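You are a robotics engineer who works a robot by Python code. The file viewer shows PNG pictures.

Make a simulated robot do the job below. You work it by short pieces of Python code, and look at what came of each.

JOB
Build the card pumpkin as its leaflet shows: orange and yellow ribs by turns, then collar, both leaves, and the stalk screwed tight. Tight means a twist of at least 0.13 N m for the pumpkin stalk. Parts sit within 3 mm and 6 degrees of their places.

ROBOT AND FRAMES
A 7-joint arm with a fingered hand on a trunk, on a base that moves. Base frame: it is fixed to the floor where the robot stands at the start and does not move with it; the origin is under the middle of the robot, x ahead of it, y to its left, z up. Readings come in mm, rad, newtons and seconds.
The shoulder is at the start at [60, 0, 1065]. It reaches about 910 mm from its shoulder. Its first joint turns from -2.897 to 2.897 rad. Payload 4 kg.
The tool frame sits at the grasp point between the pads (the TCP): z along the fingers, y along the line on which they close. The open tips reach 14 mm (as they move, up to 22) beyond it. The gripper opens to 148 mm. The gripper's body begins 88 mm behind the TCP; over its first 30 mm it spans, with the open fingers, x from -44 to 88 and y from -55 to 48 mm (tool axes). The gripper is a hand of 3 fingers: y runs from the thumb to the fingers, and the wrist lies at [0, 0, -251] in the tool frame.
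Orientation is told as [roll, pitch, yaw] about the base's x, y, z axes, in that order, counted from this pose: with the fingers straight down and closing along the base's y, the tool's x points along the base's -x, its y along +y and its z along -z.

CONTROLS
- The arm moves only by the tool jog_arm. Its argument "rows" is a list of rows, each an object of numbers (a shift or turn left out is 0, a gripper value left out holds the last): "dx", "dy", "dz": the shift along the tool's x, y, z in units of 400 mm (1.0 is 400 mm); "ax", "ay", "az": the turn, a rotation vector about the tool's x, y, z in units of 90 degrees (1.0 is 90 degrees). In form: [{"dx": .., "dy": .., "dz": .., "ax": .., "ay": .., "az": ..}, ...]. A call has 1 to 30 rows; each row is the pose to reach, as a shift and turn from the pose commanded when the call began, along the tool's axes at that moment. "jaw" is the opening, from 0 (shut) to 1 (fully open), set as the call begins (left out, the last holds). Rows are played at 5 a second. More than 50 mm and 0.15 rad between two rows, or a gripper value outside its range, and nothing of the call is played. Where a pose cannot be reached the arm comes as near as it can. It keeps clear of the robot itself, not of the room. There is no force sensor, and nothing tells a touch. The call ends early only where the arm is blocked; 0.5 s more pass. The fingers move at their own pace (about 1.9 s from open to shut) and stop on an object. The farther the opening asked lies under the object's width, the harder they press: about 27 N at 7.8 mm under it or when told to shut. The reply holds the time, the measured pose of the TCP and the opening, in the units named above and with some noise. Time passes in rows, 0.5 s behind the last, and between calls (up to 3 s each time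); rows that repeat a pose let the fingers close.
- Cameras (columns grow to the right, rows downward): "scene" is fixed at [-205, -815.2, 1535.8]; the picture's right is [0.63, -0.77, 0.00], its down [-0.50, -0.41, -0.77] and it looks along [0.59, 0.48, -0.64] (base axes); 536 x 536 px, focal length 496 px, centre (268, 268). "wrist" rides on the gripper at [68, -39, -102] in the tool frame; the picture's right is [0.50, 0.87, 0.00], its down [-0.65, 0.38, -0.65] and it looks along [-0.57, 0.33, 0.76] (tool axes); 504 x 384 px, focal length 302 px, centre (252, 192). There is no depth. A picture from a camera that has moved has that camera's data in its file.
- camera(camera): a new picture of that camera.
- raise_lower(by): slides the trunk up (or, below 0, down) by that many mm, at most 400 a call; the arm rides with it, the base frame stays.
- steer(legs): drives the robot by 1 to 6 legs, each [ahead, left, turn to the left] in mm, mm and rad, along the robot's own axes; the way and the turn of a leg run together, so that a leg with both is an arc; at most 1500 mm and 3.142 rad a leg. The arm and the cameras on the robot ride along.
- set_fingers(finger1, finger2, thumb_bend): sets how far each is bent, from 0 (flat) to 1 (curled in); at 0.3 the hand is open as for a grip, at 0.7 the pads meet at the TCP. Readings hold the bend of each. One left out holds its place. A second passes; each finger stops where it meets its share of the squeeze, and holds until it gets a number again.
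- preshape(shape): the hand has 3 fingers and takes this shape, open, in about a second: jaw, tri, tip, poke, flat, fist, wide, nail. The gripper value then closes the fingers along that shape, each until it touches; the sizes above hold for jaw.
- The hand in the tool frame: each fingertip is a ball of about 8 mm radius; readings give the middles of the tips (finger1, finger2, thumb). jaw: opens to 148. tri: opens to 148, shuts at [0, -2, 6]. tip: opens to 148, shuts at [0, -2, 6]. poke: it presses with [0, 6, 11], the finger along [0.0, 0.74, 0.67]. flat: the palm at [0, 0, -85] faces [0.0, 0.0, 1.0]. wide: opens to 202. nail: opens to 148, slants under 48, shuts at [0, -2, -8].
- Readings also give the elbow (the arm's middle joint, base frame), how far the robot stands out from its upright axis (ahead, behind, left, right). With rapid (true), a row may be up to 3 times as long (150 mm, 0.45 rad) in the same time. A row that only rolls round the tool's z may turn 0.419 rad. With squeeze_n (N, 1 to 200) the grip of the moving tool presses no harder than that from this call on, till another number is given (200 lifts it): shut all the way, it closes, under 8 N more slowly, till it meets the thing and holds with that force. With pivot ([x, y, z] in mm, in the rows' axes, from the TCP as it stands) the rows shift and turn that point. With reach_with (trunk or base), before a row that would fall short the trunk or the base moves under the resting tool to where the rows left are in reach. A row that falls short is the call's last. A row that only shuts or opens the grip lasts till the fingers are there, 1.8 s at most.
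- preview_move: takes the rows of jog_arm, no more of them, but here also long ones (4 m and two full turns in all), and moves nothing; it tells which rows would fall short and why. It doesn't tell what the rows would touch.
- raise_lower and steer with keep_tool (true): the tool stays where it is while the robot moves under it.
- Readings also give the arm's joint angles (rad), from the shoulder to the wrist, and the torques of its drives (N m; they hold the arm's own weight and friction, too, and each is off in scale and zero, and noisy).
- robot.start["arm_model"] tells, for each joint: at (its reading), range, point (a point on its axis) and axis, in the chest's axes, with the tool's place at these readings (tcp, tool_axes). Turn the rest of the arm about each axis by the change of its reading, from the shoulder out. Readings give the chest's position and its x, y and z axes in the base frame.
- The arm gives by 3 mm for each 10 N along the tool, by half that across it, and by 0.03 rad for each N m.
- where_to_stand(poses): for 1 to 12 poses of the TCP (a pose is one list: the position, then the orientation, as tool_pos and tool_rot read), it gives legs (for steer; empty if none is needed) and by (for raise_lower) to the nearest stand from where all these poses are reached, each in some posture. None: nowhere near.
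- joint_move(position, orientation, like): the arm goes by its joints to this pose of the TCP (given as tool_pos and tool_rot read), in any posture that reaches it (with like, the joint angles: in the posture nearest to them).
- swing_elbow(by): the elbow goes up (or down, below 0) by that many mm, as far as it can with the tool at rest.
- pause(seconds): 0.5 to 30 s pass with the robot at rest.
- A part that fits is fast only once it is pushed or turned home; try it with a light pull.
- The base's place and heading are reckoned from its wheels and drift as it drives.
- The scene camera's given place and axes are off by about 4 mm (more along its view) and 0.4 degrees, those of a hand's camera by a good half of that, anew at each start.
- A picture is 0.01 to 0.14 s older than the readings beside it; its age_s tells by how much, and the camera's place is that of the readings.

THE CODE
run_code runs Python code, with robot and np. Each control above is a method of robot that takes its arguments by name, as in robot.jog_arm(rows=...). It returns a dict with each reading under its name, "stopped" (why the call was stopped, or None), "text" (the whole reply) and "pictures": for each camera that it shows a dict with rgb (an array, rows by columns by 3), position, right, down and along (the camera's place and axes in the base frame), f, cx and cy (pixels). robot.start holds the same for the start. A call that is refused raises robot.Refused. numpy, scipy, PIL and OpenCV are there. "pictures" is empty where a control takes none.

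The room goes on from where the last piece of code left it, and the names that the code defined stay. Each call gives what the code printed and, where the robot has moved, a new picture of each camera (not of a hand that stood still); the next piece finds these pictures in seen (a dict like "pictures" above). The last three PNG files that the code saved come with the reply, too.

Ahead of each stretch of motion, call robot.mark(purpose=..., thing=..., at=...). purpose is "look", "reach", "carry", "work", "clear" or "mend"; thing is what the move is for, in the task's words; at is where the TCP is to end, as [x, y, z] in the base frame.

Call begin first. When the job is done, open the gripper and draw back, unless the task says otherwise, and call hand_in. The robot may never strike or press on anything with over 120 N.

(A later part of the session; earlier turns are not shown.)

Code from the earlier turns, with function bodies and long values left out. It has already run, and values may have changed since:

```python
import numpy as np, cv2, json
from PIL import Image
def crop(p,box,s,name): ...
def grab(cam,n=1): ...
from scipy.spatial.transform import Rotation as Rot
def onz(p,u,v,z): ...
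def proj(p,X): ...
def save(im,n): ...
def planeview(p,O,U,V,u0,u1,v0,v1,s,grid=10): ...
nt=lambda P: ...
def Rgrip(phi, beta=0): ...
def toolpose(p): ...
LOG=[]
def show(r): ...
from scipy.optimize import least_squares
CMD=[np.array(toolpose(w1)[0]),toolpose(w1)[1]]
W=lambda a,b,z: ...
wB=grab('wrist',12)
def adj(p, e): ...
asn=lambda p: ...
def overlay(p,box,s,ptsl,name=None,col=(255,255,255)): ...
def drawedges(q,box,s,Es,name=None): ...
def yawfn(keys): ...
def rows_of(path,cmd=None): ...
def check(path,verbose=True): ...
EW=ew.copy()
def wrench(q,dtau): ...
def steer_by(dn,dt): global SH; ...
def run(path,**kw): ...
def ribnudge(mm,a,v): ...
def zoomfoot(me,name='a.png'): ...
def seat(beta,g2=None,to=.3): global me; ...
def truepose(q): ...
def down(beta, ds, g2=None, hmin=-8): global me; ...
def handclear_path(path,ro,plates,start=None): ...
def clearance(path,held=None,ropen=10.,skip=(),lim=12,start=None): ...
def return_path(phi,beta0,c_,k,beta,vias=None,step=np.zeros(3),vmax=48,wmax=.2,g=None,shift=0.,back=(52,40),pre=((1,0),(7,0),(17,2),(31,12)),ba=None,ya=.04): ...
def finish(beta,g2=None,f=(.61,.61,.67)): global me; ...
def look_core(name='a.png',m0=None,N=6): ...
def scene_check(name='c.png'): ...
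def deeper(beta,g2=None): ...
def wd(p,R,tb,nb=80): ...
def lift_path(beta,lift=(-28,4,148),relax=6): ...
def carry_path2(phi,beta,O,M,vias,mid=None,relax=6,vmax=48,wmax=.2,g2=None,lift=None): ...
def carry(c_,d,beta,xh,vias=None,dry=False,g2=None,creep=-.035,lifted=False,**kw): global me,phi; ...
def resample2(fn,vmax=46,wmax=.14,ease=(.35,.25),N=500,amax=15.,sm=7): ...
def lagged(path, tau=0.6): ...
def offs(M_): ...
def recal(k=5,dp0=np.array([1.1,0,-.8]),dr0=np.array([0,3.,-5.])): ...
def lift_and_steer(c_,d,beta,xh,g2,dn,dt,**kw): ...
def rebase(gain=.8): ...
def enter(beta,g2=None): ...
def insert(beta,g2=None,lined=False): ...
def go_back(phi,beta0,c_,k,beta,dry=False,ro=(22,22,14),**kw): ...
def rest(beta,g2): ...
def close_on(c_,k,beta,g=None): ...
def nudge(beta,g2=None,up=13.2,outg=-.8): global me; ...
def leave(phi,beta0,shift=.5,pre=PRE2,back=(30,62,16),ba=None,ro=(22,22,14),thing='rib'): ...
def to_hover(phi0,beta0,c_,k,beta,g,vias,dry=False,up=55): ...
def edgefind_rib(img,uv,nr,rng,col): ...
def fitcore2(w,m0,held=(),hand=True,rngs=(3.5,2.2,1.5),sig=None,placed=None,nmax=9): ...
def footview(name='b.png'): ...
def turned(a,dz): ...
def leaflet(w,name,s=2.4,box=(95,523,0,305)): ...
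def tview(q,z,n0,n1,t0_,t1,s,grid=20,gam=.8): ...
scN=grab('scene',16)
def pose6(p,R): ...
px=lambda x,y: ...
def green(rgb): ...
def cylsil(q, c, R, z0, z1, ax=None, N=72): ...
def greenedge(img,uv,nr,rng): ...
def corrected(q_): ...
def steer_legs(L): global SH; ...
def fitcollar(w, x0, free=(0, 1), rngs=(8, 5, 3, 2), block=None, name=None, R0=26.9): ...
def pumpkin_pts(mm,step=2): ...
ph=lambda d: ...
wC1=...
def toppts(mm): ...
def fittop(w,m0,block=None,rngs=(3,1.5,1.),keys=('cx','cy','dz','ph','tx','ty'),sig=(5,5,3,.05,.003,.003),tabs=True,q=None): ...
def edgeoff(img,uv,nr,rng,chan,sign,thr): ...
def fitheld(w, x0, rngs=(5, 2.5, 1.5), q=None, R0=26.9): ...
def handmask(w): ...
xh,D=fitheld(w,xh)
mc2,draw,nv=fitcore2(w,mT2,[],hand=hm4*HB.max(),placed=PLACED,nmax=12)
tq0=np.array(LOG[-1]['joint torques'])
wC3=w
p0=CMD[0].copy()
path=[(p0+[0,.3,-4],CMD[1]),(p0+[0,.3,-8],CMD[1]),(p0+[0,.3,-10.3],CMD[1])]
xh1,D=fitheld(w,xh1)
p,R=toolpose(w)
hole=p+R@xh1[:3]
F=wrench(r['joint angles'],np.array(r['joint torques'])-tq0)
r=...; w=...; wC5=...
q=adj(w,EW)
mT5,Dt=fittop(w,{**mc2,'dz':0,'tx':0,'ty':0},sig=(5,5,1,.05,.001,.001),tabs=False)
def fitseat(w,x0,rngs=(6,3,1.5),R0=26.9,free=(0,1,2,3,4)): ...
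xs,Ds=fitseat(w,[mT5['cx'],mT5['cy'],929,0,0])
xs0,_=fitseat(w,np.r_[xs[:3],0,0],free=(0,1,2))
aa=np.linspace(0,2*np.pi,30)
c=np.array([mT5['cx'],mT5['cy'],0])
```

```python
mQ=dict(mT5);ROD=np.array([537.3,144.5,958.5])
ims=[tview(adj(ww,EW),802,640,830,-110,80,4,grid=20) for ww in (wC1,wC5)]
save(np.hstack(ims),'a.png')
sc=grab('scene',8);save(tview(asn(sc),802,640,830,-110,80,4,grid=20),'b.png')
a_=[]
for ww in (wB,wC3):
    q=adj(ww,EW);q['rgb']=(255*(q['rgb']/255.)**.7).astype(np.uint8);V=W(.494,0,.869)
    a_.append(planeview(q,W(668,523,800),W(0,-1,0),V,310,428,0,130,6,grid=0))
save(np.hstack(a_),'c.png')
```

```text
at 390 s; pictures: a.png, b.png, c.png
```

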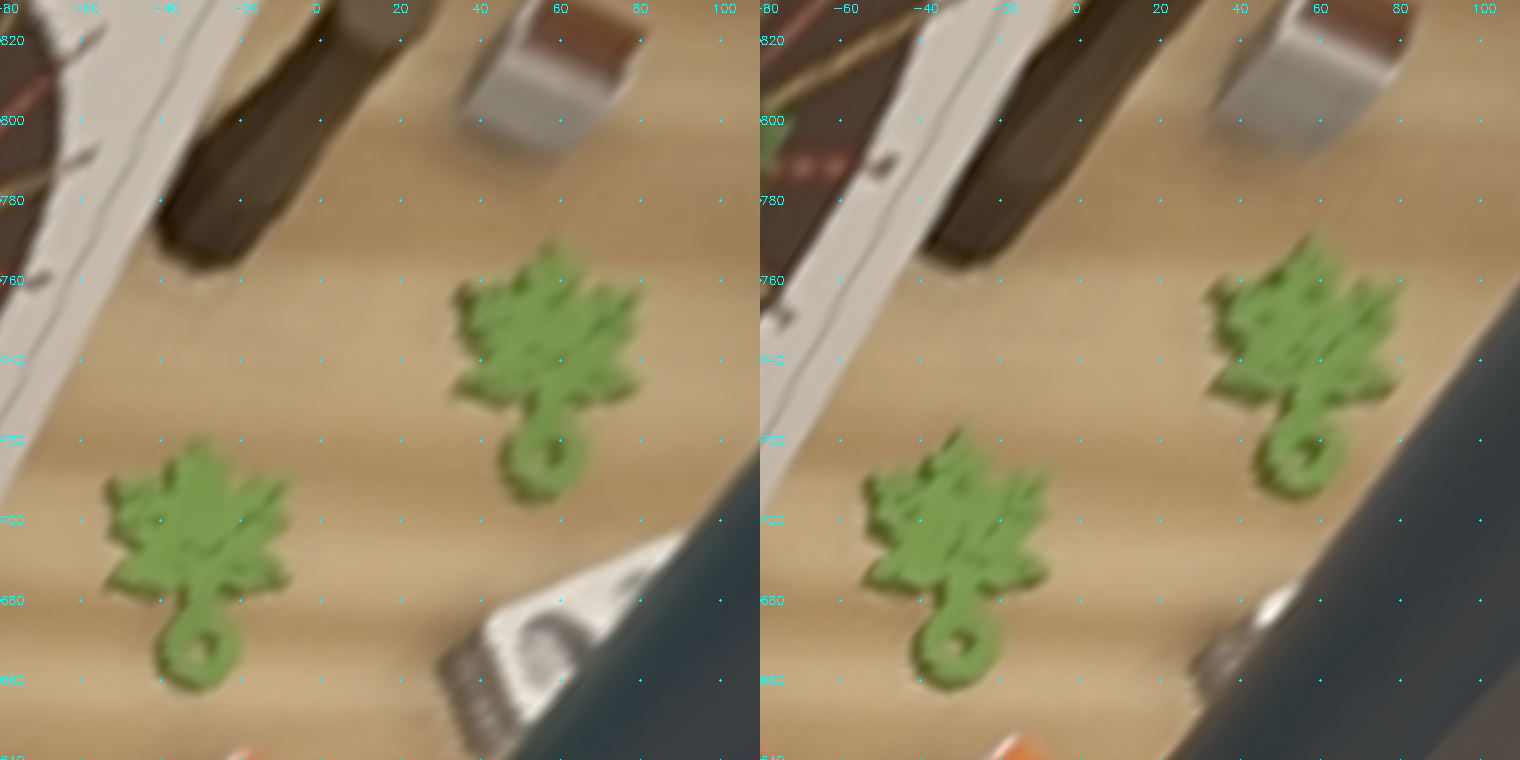

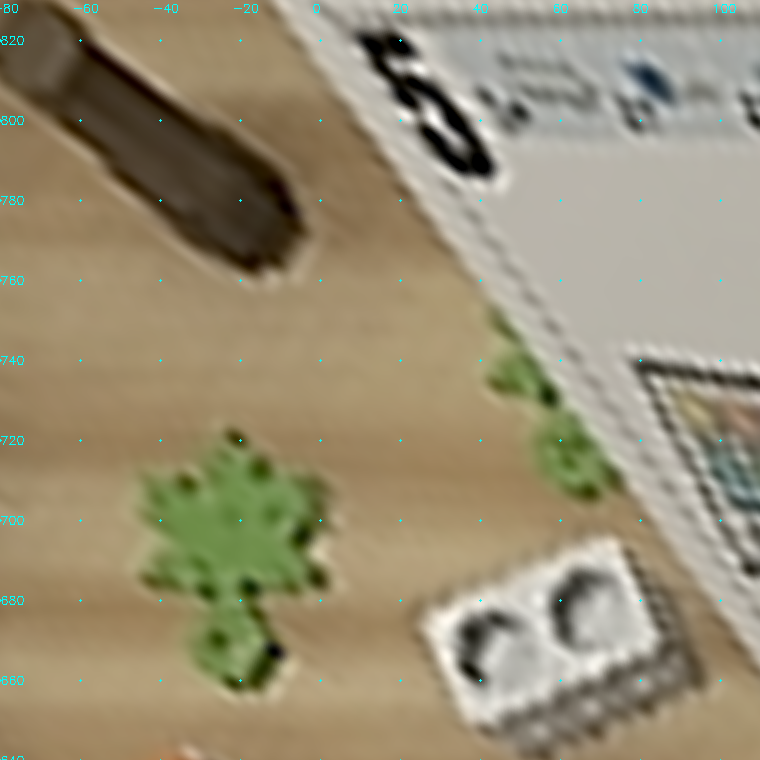

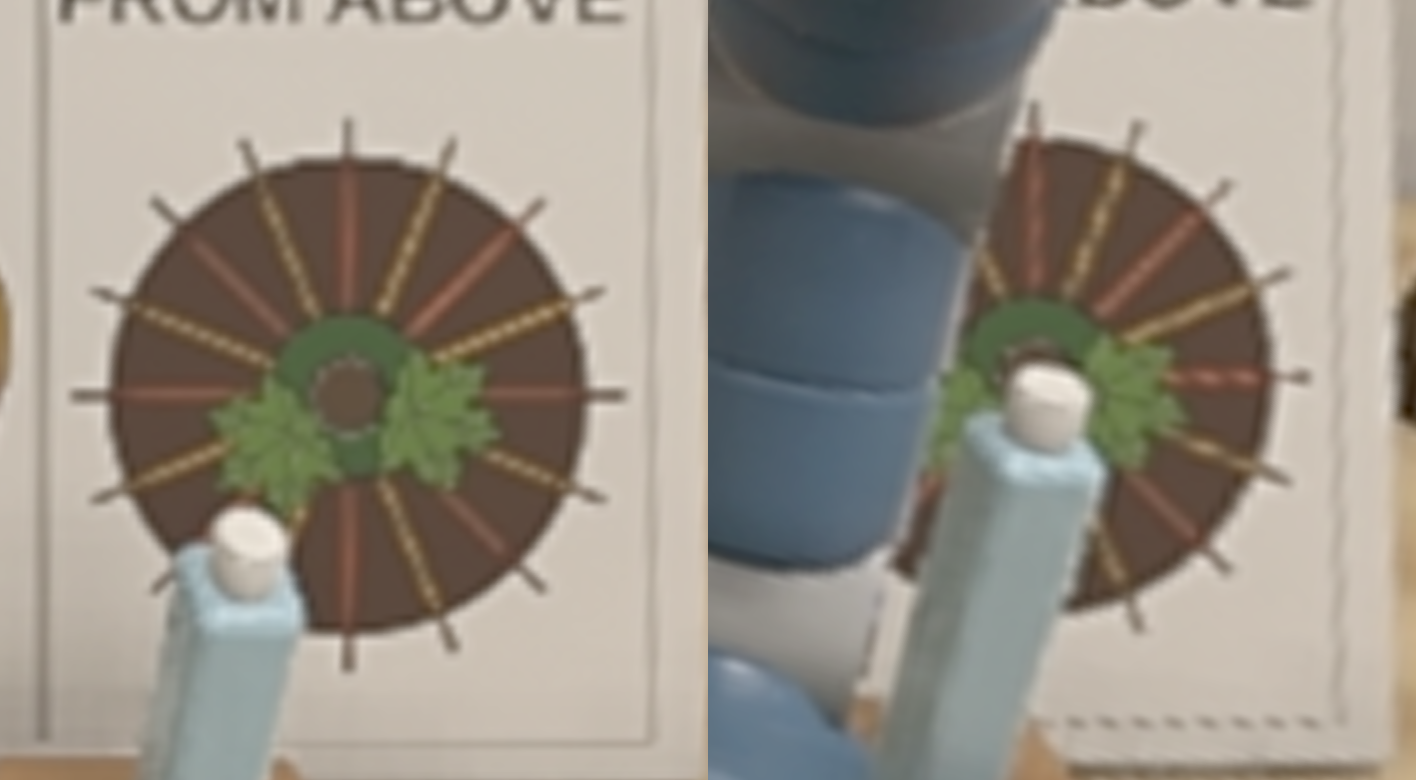

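```python
qs=asn(sc)
l=LOG[-1];bx,by,bh=l['robot x, y, heading'];print(nt([bx,by,0]),l['stands out'],l['chest position'])
crop(sc,(0,120,300,536),3,'a.png')
for uv in [(96,172),(130,237),(200,345),(343,533)]: print('table edge',nt(onz(qs,*uv,800)).round(0))
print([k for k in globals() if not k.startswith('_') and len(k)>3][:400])
```

```text
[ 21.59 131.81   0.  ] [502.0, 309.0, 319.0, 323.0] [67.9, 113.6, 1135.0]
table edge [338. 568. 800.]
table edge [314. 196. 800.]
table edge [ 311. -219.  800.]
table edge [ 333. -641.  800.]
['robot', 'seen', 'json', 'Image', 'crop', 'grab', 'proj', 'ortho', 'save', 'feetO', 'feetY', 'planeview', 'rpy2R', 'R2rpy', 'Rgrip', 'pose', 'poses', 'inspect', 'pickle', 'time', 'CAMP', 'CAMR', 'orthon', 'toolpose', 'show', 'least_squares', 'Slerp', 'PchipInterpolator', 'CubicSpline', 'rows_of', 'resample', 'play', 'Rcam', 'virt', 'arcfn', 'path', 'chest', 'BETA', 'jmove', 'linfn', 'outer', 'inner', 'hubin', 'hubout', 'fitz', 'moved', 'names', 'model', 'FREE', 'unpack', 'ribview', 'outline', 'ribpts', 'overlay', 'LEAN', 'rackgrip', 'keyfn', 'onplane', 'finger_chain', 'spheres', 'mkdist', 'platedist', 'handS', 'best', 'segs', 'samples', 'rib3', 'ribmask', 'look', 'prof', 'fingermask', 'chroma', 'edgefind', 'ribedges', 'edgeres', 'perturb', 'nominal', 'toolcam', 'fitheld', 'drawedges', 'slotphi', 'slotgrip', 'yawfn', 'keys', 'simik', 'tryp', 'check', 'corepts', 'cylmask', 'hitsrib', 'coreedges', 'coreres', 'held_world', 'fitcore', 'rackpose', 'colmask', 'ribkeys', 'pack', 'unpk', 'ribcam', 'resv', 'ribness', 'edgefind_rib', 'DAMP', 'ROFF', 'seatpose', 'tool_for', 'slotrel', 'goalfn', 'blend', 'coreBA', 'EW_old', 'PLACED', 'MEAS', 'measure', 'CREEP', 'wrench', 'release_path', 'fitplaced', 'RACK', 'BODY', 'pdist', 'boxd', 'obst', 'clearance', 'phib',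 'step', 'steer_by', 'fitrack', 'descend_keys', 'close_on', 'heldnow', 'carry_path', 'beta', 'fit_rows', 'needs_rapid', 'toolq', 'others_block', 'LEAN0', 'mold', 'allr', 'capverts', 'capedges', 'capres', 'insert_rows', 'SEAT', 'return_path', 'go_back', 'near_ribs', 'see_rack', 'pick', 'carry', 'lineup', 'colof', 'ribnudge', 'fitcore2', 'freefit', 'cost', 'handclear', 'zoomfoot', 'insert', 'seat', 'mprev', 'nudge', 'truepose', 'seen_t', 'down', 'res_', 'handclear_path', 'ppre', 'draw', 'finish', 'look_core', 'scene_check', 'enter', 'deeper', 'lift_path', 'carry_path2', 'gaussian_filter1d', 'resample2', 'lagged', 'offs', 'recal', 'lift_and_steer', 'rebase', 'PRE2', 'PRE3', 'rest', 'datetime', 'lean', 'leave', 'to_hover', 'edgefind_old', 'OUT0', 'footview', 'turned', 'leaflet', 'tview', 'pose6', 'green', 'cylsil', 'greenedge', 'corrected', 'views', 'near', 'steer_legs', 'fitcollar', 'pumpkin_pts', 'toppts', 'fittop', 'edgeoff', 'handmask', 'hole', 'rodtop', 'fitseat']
at 390 s; pictures: a.png
```

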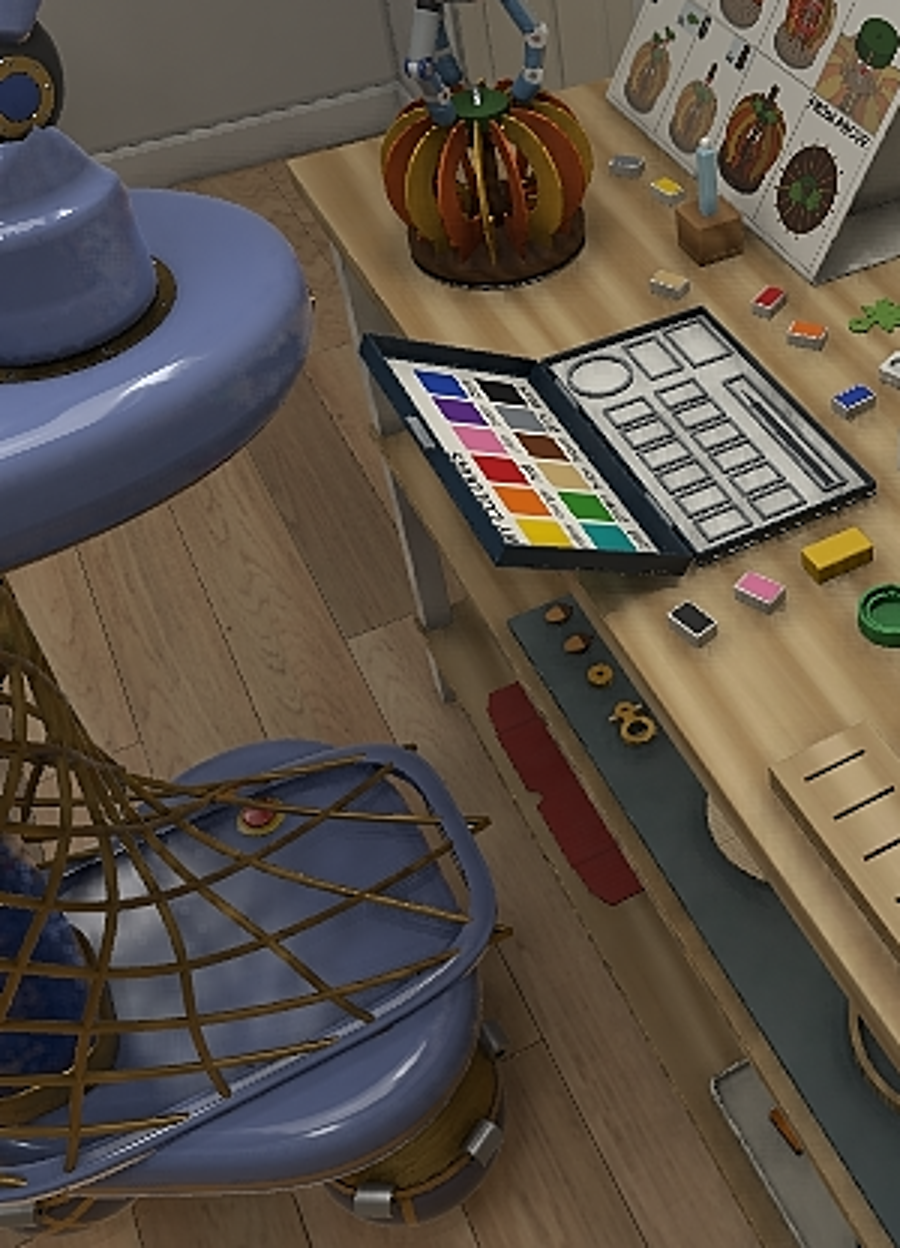

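```python
c2=lambda u,v:(u/3,v/3+120)
print('leg foot',nt(onz(qs,*c2(446,701),0)).round(0))
for z in (100,150,200,250):
    print(z,[nt(onz(qs,*c2(*uv),z)).round(0)[:2] for uv in [(424,630),(560,900),(745,1245)]])
# lid corners
for z in (880,890,900): print('lid',z,[nt(onz(qs,*c2(*uv),z)).round(0)[:2] for uv in [(362,337),(360,352),(497,565),(503,545)]])
aa=np.linspace(0,2*np.pi,200);B=np.array([bx-1.5,by-5,0])
L=[B+np.c_[R_*np.cos(aa),R_*np.sin(aa),0*aa+z] for R_,z in ((235,915),(200,973),(200,860))]
L.append(np.array([B+W(309,tt,z) for tt in np.arange(-300,301,20) for z in (200,)]))
L.append(np.array([B+W(309,tt,z) for tt in np.arange(-300,301,20) for z in (350,)]))
overlay(qs,(0,120,300,536),3,L,'a.png',col=[(255,255,0),(0,255,0),(255,0,0),(255,255,255),(0,255,255)])
print(robot.start['text'][:1500])
```

```text
leg foot [360. 523.   0.]
100 [array([361., 563.]), array([347.,  99.]), array([ 343., -320.])]
150 [array([352., 514.]), array([338.,  67.]), array([ 334., -338.])]
200 [array([342., 465.]), array([329.,  34.]), array([ 325., -357.])]
250 [array([333., 417.]), array([320.,   1.]), array([ 316., -375.])]
lid 880 [array([277., 111.]), array([270.,  93.]), array([ 270., -170.]), array([ 281., -155.])]
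lid 890 [array([275.,  96.]), array([267.,  79.]), array([ 267., -181.]), array([ 278., -166.])]
lid 900 [array([272.,  82.]), array([264.,  65.]), array([ 265., -191.]), array([ 275., -176.])]
time_s: 0.0
tool_pos: [50.8, -384.1, 1131.3]
tool_rot: [-0.003, -0.001, 0.0]
width: 148.0
shape: jaw
bend: [0.3, 0.3, 0.3]
fingertips: [[70.5, 41.3, 5.2], [-70.5, 41.4, 6.2], [0.2, -81.6, 5.8]]
joint angles: [-0.346, -0.557, -1.436, 1.667, -0.552, 1.559, -2.632]
joint torques: [0.33, 6.96, 4.25, -4.82, -0.01, -0.01, 0.0]
elbow: [-91.0, -89.9, 1354.6]
trunk travel left (down, up): [-500.0, 90.0]
robot x, y, heading: [0.1, 0.3, 0.001]
stands out: [261.0, 285.0, 306.0, 476.0]
chest position: [0.1, -0.3, 1064.0]
chest axes: [[1.0, 0.0, 0.0001], [0.0, 1.0, 0.0], [-0.0001, 0.0, 1.0]]
at 390 s; pictures: a.png
```

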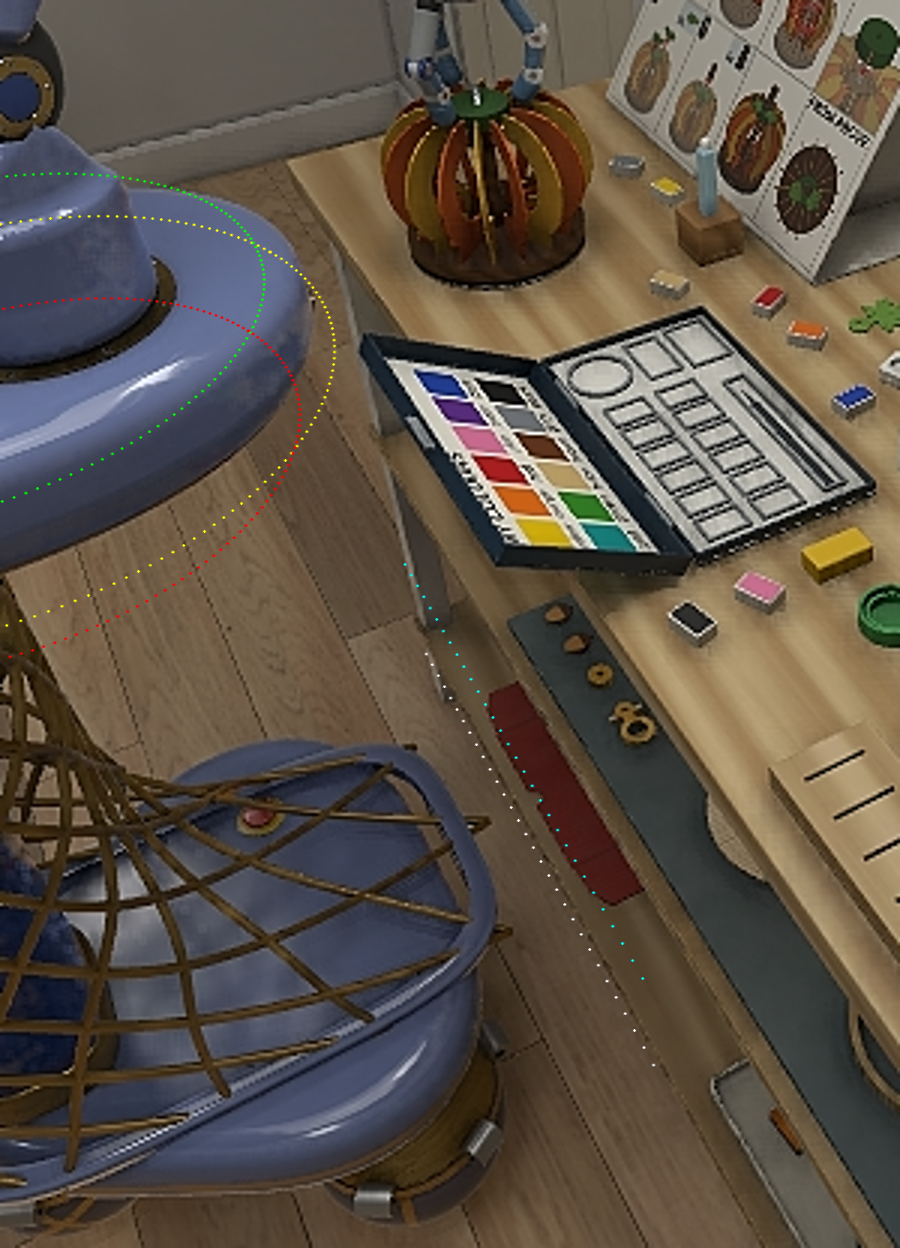

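```python
S0=robot.start['pictures']['scene']
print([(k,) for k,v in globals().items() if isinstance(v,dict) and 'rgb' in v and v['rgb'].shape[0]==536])
ims=[np.array(Image.fromarray(p_['rgb']).crop((0,40,260,536)).resize((520,992),Image.BICUBIC)) for p_ in (S0,scN,sc)]
save(np.hstack(ims),'a.png')
st=[(l['time_s'],nt([*l['robot x, y, heading'][:2],0])[:2].round(0),l['robot x, y, heading'][2],l['chest position'][2],l['stands out']) for l in LOG]
prev=None
for s_ in st:
    if prev is None or np.abs(s_[1]-prev[1]).max()>5 or abs(s_[3]-prev[3])>10: print(s_);prev=s_
```

```text
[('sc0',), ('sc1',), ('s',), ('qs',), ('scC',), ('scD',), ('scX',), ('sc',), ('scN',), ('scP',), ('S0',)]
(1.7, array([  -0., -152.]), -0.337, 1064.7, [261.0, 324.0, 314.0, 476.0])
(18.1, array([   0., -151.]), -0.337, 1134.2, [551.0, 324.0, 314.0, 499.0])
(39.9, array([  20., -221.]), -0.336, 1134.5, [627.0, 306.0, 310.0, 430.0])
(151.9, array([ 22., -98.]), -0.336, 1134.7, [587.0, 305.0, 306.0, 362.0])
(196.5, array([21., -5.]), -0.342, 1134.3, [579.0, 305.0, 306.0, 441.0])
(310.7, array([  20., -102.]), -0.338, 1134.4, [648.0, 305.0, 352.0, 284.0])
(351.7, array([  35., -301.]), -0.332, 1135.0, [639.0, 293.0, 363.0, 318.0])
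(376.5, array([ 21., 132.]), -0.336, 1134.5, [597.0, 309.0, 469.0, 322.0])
at 390 s; pictures: a.png
```

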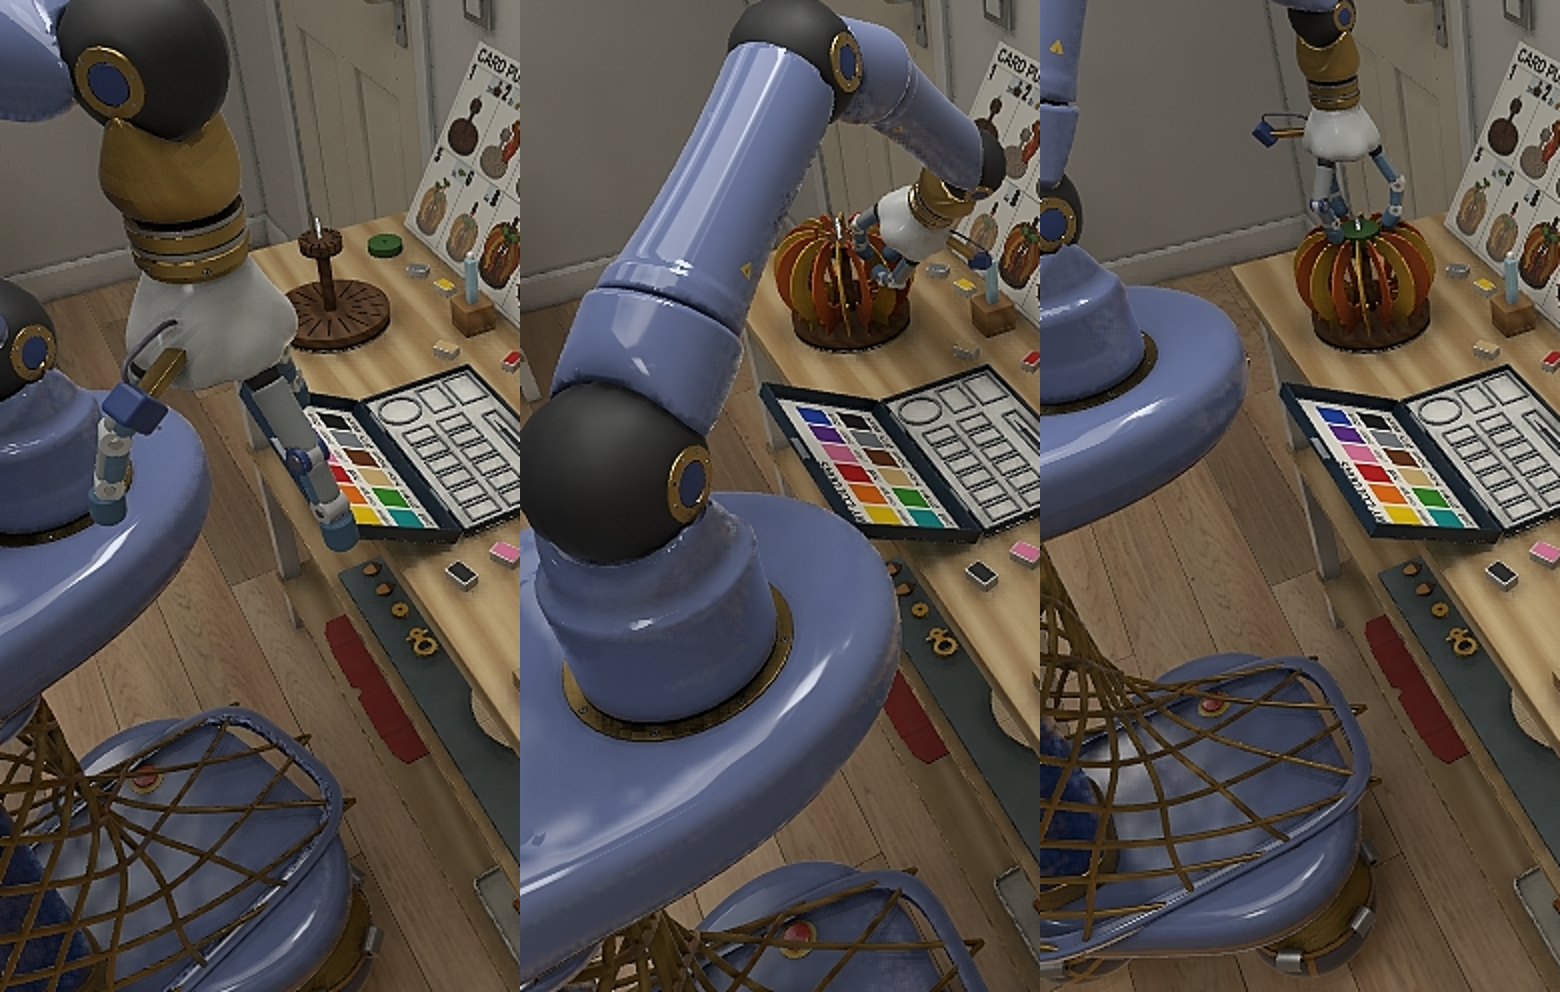

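```python
from scipy.spatial import ConvexHull
def lg(t_): return min(LOG,key=lambda l:abs(l['time_s']-t_))
V3=[(asn(S0),(0,0,0.),1064.,np.array([(170,405),(195,435),(208,470),(210,500),(200,540),(170,590),(130,628),(80,668),(40,697)])),
    (asn(scN),lg(360)['robot x, y, heading'],lg(360)['chest position'][2],np.array([(730,492),(770,495),(820,512),(860,540),(890,585),(901,630),(893,675),(860,725),(800,785),(720,840),(640,890)])-[520,0]),
    (asn(sc),np.array(LOG[-1]['robot x, y, heading'])-[1.5,5,0],1135.,np.array([(1135,286),(1170,289),(1210,305),(1238,335),(1247,370),(1240,405),(1210,445),(1160,480),(1100,510),(1050,533)])-[1040,0])]
print(V3[1][1:3])
def platter(x,b,zc,na=160,nb=24):
    a0,A,B_,dz,rt,hz,e=x;a=np.linspace(0,2*np.pi,na,endpoint=False)[:,None];u=np.linspace(-np.pi/2,np.pi/2,nb)[None]
    sp=lambda v,e:np.sign(v)*np.abs(v)**e
    X=a0+(A-rt+rt*np.cos(u))*sp(np.cos(a),e);Y=(B_-rt+rt*np.cos(u))*sp(np.sin(a),e);Zz=zc+dz+hz*np.sin(u)+0*a
    return np.stack([b[0]+X*np.cos(b[2])-Y*np.sin(b[2]),b[1]+X*np.sin(b[2])+Y*np.cos(b[2]),Zz],-1).reshape(-1,3)
def sd(x,v,P):
    uv=proj(v[0],platter(x,v[1],v[2]));H=ConvexHull(uv).equations;D=P@H[:,:2].T+H[:,2];return D.max(1),H[D.argmax(1),:2]
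PT=[v[3]/2+[0,40] for v in V3];x=np.array([-30,260,190,-215,45,50,1.]);xp=x.copy();sg=np.array([60,60,60,60,25,25,.2])
for it in range(3):
    s=least_squares(lambda x:np.r_[np.concatenate([sd(x,v,P)[0] for v,P in zip(V3,PT)])/.5,(x-xp)/sg],x,x_scale=sg,loss='soft_l1');x=s.x;print(x.round(2),np.abs(s.fun).mean().round(2),np.sqrt(np.diag(np.linalg.inv(s.jac.T@s.jac))).round(1))
    if it==0: PT=[np.vstack([a+(b-a)*k for a,b in zip(P[:-1],P[1:]) for k in (0,.33,.67)]) for P in PT]
    N_=[]
    for v,P in zip(V3,PT):
        d_,nr=sd(x,v,P);P2=P-nr*d_[:,None];off=edgeoff(v[0]['rgb'],P2,nr,3.5,lambda c:(c[...,2]-c[...,0])/(c.sum(-1)+20)*100,-1,1);ok=np.isfinite(off);N_.append((P2+nr*off[:,None])[ok])
    PT=N_
PLT=x;print('front',x[0]+x[1],'z',1135+x[3]-x[5],1135+x[3]+x[5])
ims=[]
for v in V3:
    X=platter(x,v[1],v[2]);ims.append(overlay(v[0],(0,120,260,536),2,[X[ConvexHull(proj(v[0],X)).vertices]],col=(255,255,0)))
save(np.hstack(ims),'a.png')
```

```text
([-67.7, -295.5, -0.332], 1134.5)
[-127.3   348.73  135.47 -201.27   49.57   87.2     0.9 ] 4.98 [88.6 88.3  7.9  2.3 17.8 11.2  0.1]
[ -26.1   250.72  139.13 -201.09   41.14   82.11    1.09] 1.9 [9.5 9.2 2.1 1.2 7.7 4.1 0. ]
[ -13.62  238.5   143.51 -199.4    38.76   78.49    1.11] 1.76 [6.3 6.3 1.6 1.4 6.8 3.8 0. ]
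front 224.87809409449895 z 857.1150220884479 1014.0889080331781
at 390 s; pictures: a.png
```

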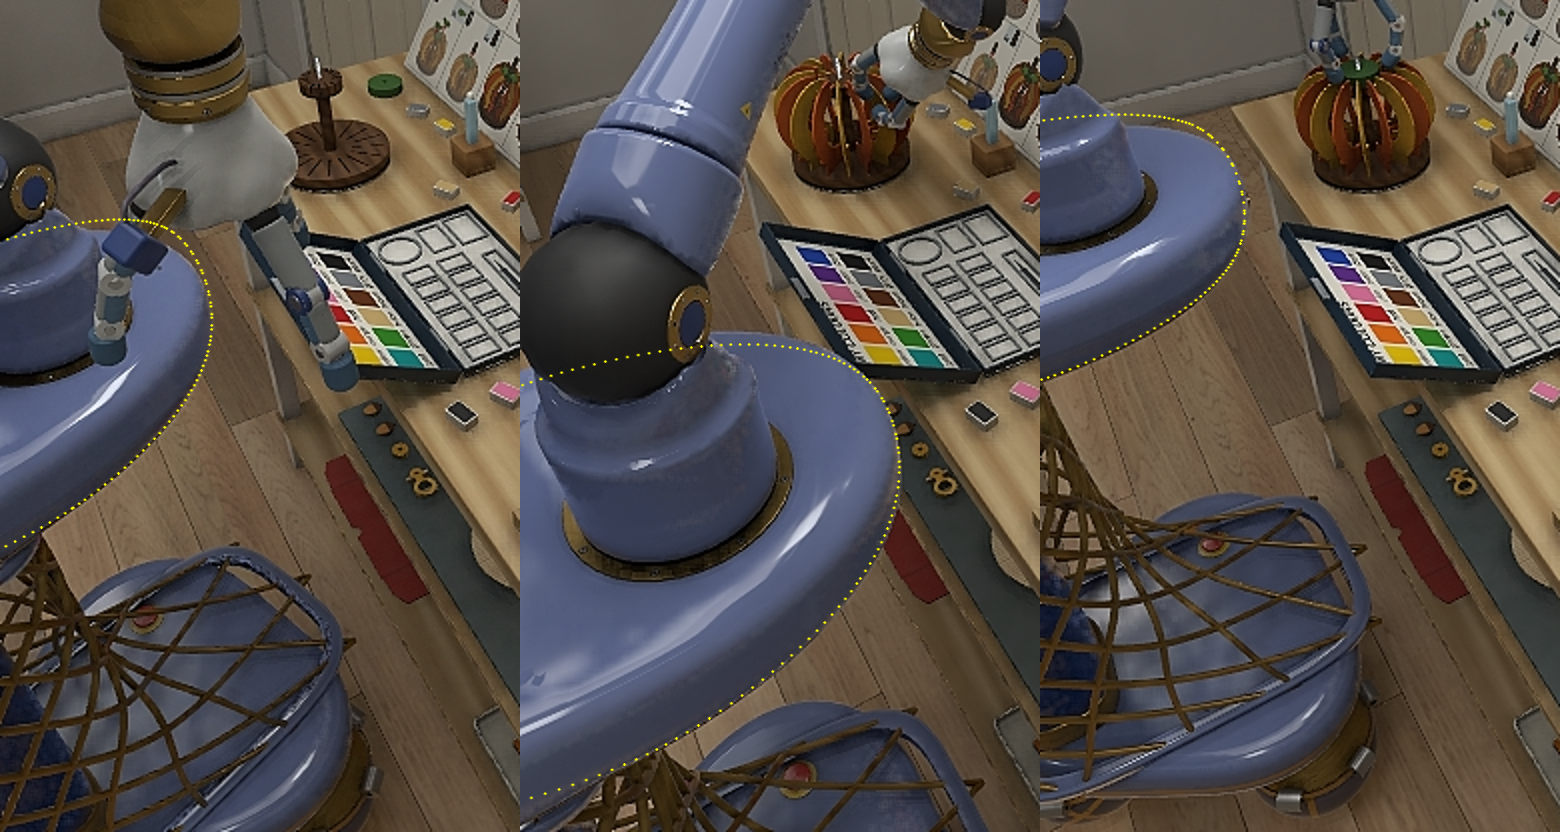

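```python
SH=np.array(LOG[-1]['chest position'])+60*np.array(LOG[-1]['chest axes'][0]);print(nt(SH))
s0=nt(SH)
for D_ in (645,650,655,660,665,670):
    h=np.sqrt(D_**2-84**2);p1=W(s0[0]+h,s0[1],800)
    path=[(CMD[0]+[0,0,60],CMD[1]),(p1+[0,0,100]-20*W(1,0,0),Rgrip(ph(170))),(p1,Rgrip(ph(170)))]
    print(D_,robot.preview_move(rows=rows_of(path))['text'].split('\n')[0][:260])
print([ (j['range']) for j in robot.start['arm_model']['joints']] if 'joints' in robot.start['arm_model'] else robot.start['arm_model'])
```

```text
[  85.81  130.12 1134.99]
645 every row is in reach
650 every row is in reach
655 every row is in reach
660 every row is in reach
665 would fall short: row 3 (row 3: the arm is stretched; short by 9.0 mm and 0.0 rad; the last pose is in reach with the trunk moved by -50.0 mm; with reach_with the robot looks for a place from which the rows are in reach)
670 would fall short: row 3 (row 3: the arm is stretched; short by 23.0 mm and 0.0 rad; no clear posture reaches the last pose from here; it does with the base 100.0 mm ahead and 0.0 to the left; it does with the tool turned by [-0.122, -0.227, 0.0] rad about the 
{'at': [-0.3461, -0.55606, -1.43641, 1.66644, -0.55083, 1.55858, -2.63143], 'range': [[-2.86234, 2.86234], [-1.46608, 2.05949], [-2.56563, 2.56563], [0.03491, 2.56563], [-2.86234, 2.86234], [-2.00713, 2.00713], [-3.00197, 3.00197]], 'point': [[60.1, 0.0, -161.7], [60.1, 0.0, 0.2], [10.0, -18.1, 86.0], [-90.8, -92.9, 288.7], [-56.8, -192.8, 318.7], [50.7, -384.6, 316.3], [50.7, -384.7, 246.3]], 'axis': [[-0.0001, 0.0, -1.0], [-0.3392, 0.9407, 0.0], [-0.4965, -0.179, 0.8494], [0.7464, 0.4116, 0.523], [0.4886, -0.8724, -0.0107], [0.8725, 0.4887, -0.0004], [0.0004, -0.0015, -1.0]], 'slides': [False, False, False, False, False, False, False], 'tcp':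 [50.8, -385.0, 65.7], 'tool_axes': [[-1.0, -0.0004, -0.0004], [-0.0004, 1.0, -0.0015], [0.0004, -0.0015, -1.0]]}
at 390 s; pictures: scene, wrist
```

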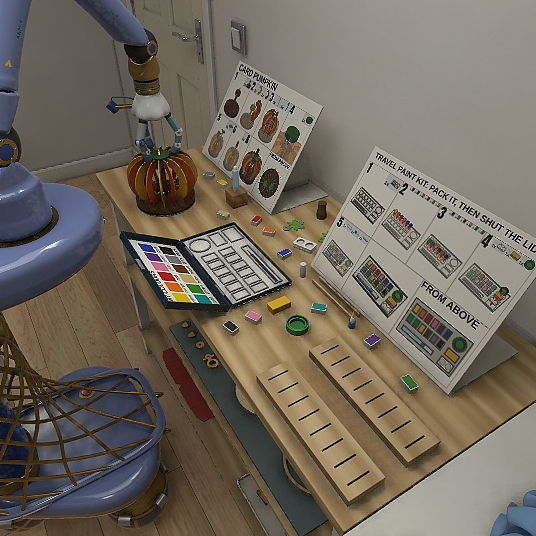

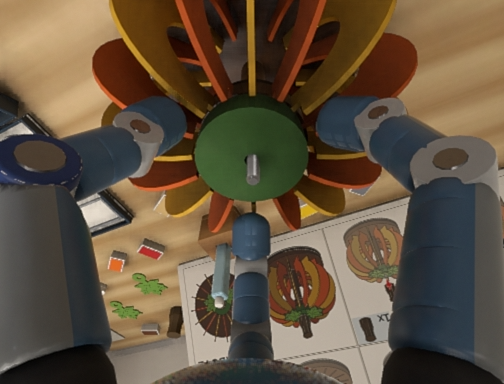

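```python
p0=CMD[0].copy();p1=p0+W(45,-15,62)
robot.mark(purpose='clear',thing='collar',at=[float(x) for x in p1])
path=resample2(yawfn([(p0,ph(125),0),(p0+[0,0,25],ph(125),0),(p0+W(12,-4,50),ph(131),0),(p1,ph(140),0)]))
clearance(lagged(path),ropen=40,lim=25)
r=run(path);show(r);wD0=grab('wrist',8)
robot.mark(purpose='reach',thing='first leaf',at=[float(x) for x in W(697,30,802)])
r=steer_by(5,-178);rebase();print(nt(np.array(r['chest position'])),nt(CMD[0]))
wD1=grab('wrist',8);sc=grab('scene',6)
crop(wD1,(0,0,504,384),2,'a.png');crop(sc,(60,140,320,400),4,'b.png')
```

```text
clearances {'hand-hub': (16.3, 1), 'hand-rod': (22.7, 1), 'hand-P223': (8.0, 1), 'hand-P246': (19.8, 1), 'hand-P201': (3.6, 1), 'hand-P178': (12.5, 1), 'hand-P156': (24.2, 1), 'hand-P133': (18.3, 1), 'hand-P111': (5.6, 1), 'hand-P88': (5.8, 1), 'hand-P66': (18.6, 1), 'hand-P21': (16.4, 1), 'hand-P358': (7.0, 1), 'hand-P336': (3.7, 1), 'hand-P313': (10.4, 1), 'hand-P291': (20.2, 1)}
t 391.7 stopped None pos [572.3, 116.9, 1017.7] rot [-0.004, 0.002, -1.037] w 62.9 q [-0.391, 0.408, -0.007, 1.792, 0.003, 0.946, -0.487] chest [68.0, 113.6, 1135.0]
t 393.5 stopped None pos [514.6, -54.2, 1016.8] rot [-0.003, 0.0, -1.04] w 62.9 q [-0.393, 0.407, -0.009, 1.794, 0.002, 0.944, -0.485] chest [10.8, -55.3, 1134.5]
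base [ 25.12 -50.81   0.  ] -0.34
rebase [ 1.73  4.18 -1.73] [ 1.45  2.46 -0.81] [-1.51  2.59  4.62] [-0.59  3.04  3.29]
[  28.74  -48.46 1134.5 ] [ 503.    120.17 1017.51]
at 394 s; pictures: scene, wrist, a.png, b.png
```

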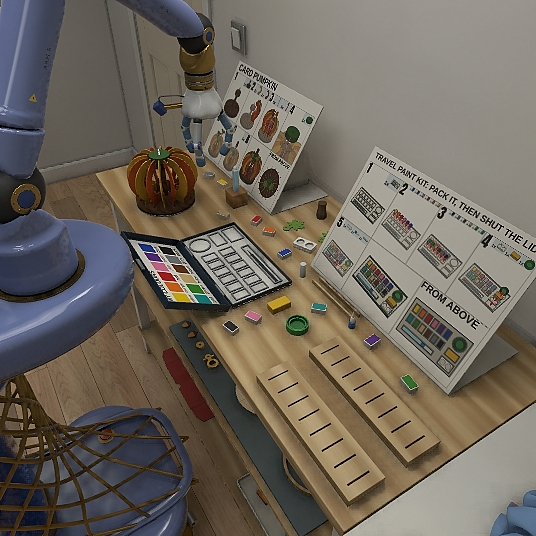

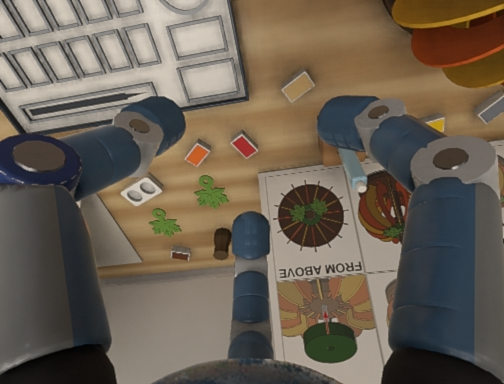

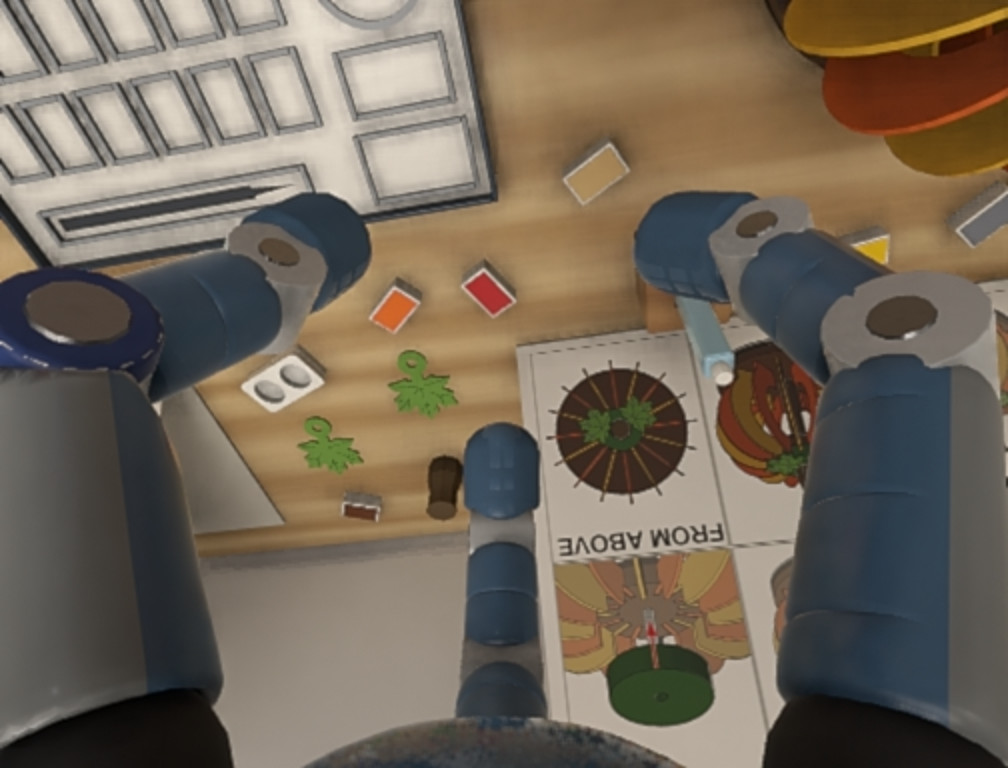

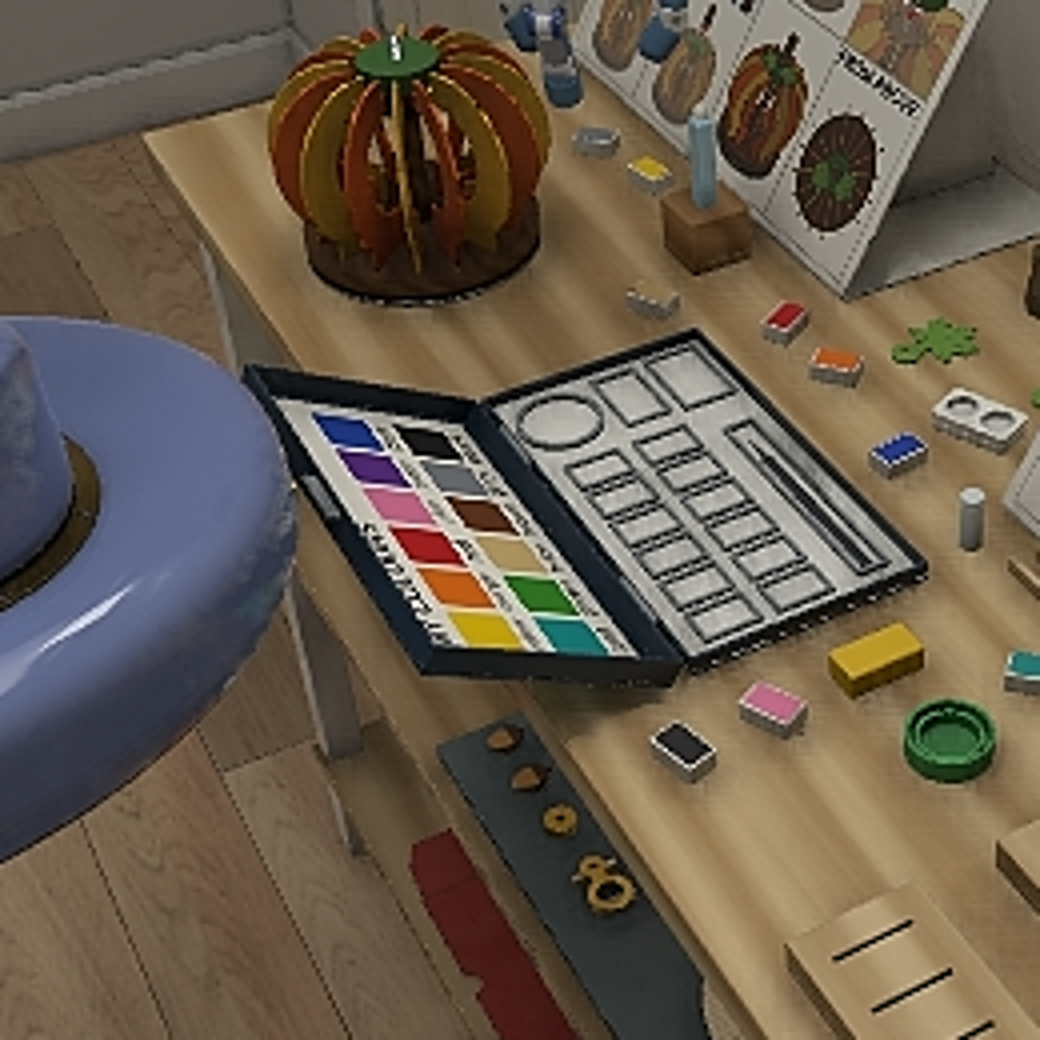

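```python
wD1=grab('wrist',24)
q=adj(wD1,EW);save(tview(q,802.5,640,830,-110,80,5,grid=20),'a.png')
q['rgb']=(255*(q['rgb']/255.)**.7).astype(np.uint8);V=W(.494,0,.869)
imL=planeview(q,W(668,523,800),W(0,-1,0),V,305,428,0,123,8,grid=0);save(imL,'b.png')
```

```text
at 394 s; pictures: a.png, b.png
```

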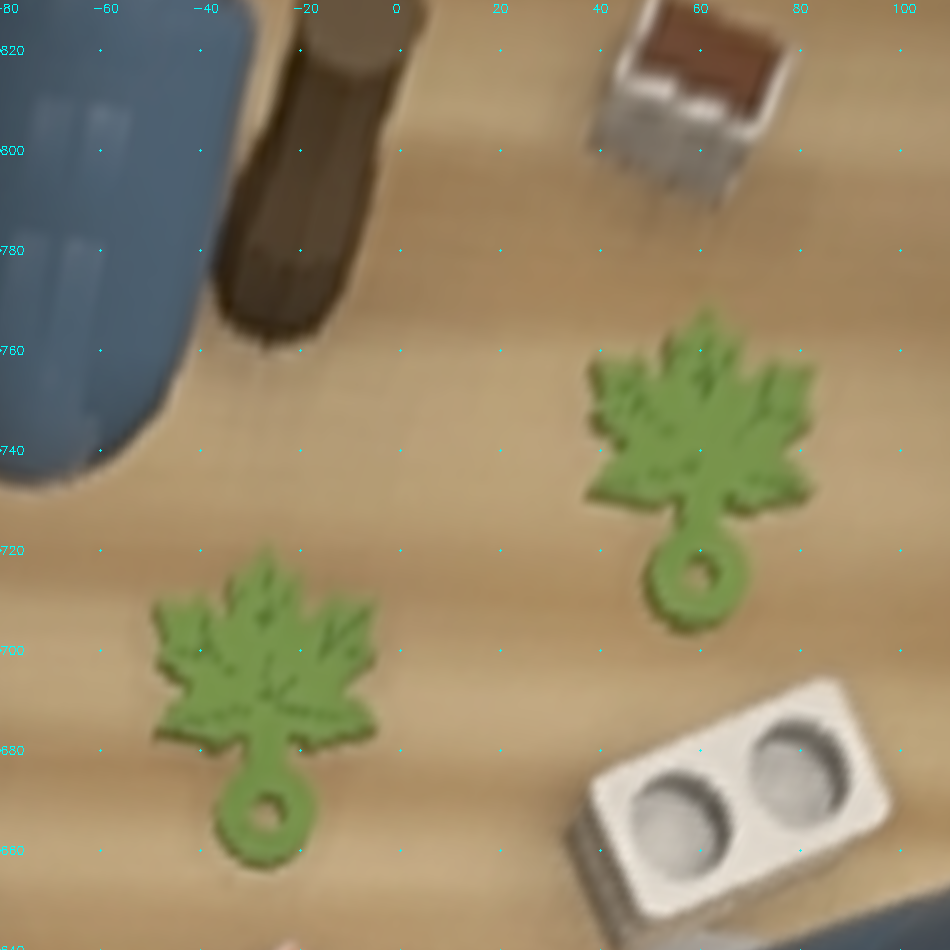

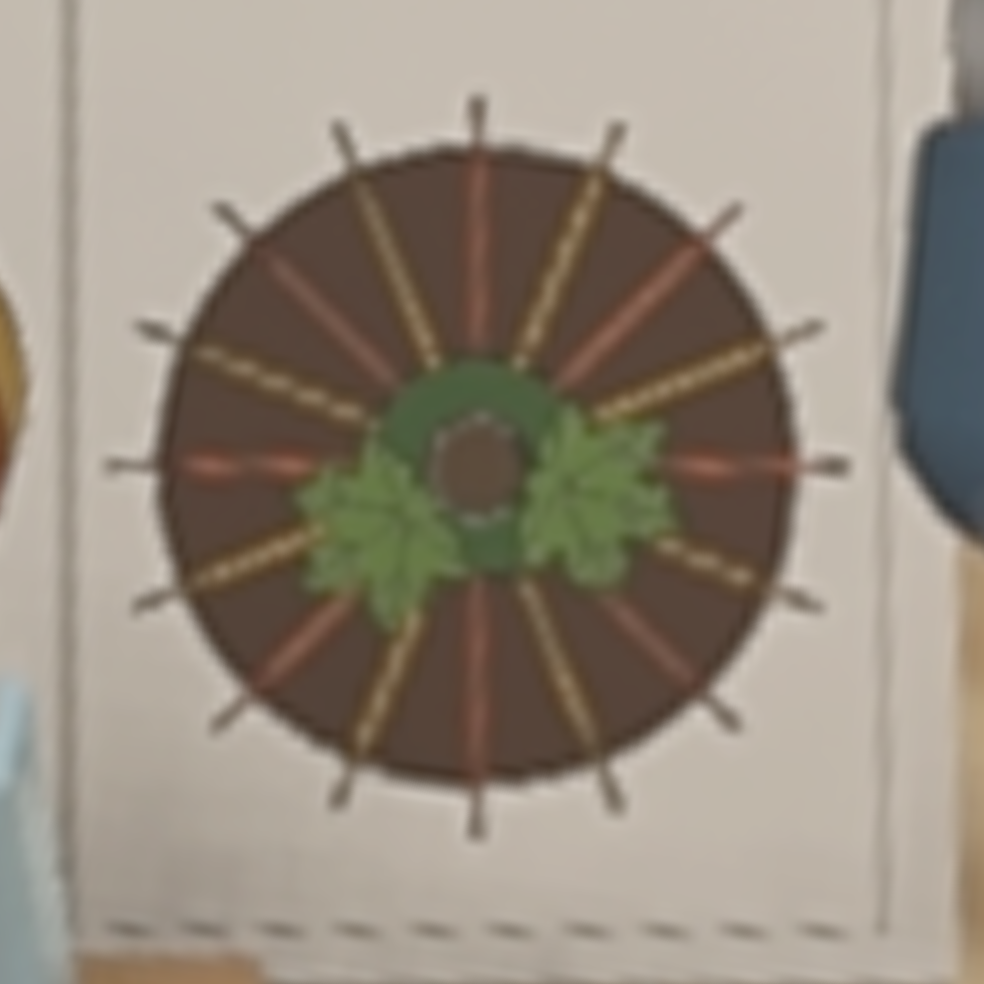

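```python
pL=W(695.5,26.8,850)
robot.mark(purpose='reach',thing='first leaf',at=[float(x) for x in W(695.5,26.8,801)])
r=robot.preshape(shape='nail');show(r);print(r['fingertips'],r['bend'])
p0=CMD[0].copy()
path=resample2(yawfn([(p0,ph(140),0),(p0+(pL-p0)*[.55,.62,.25],ph(160),0),(pL+W(-12,2,45),ph(169),0),(pL,ph(170),0)]))
ok=check(path);clearance(lagged(path),ropen=60,lim=30)
if ok:
    r=run(path,jaw=47/148);print(r['text']);w=grab('wrist',12);wE0=w
    crop(w,(0,0,504,384),2,'a.png');sc=grab('scene',8);crop(sc,(240,130,360,250),8,'b.png')
```

```text
t 394.4 stopped None pos [515.7, -53.8, 1017.3] rot [-0.003, 0.0, -1.04] w 140.2 q [-0.393, 0.407, -0.009, 1.794, 0.002, 0.944, -0.485] chest [9.7, -53.9, 1135.3]
[[69.9, 39.5, 6.3], [-70.0, 41.2, 6.6], [0.8, -81.3, 6.6]] [0.31, 0.31, 0.32]
Traceback (most recent call last):
  File "code204", line 6, in <module>
    ok=check(path);clearance(lagged(path),ropen=60,lim=30)
  File "code30", line 13, in check
    if verbose or not ok: print(len(path),'rows:',txt,'| sim end',simik(path)[-1])
                                                                  ~~~~~^^^^^^
  File "code29", line 6, in simik
    a,b,pts,axs=fk(q,True);e=np.r_[(pc-a)/1000,Rot.from_matrix(Rc@b.T).as_rotvec()]
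                ~~^^^^^^^^
  File "code6", line 7, in fk
    pts.append(R@PT[i]+p);axs.append(R@AX[i])
               ~^~~~~~
ValueError: matmul: Input operand 1 has a mismatch in its core dimension 0, with gufunc signature (n?,k),(k,m?)->(n?,m?) (size 17 is different from 3)
at 395 s; pictures: scene, wrist
```

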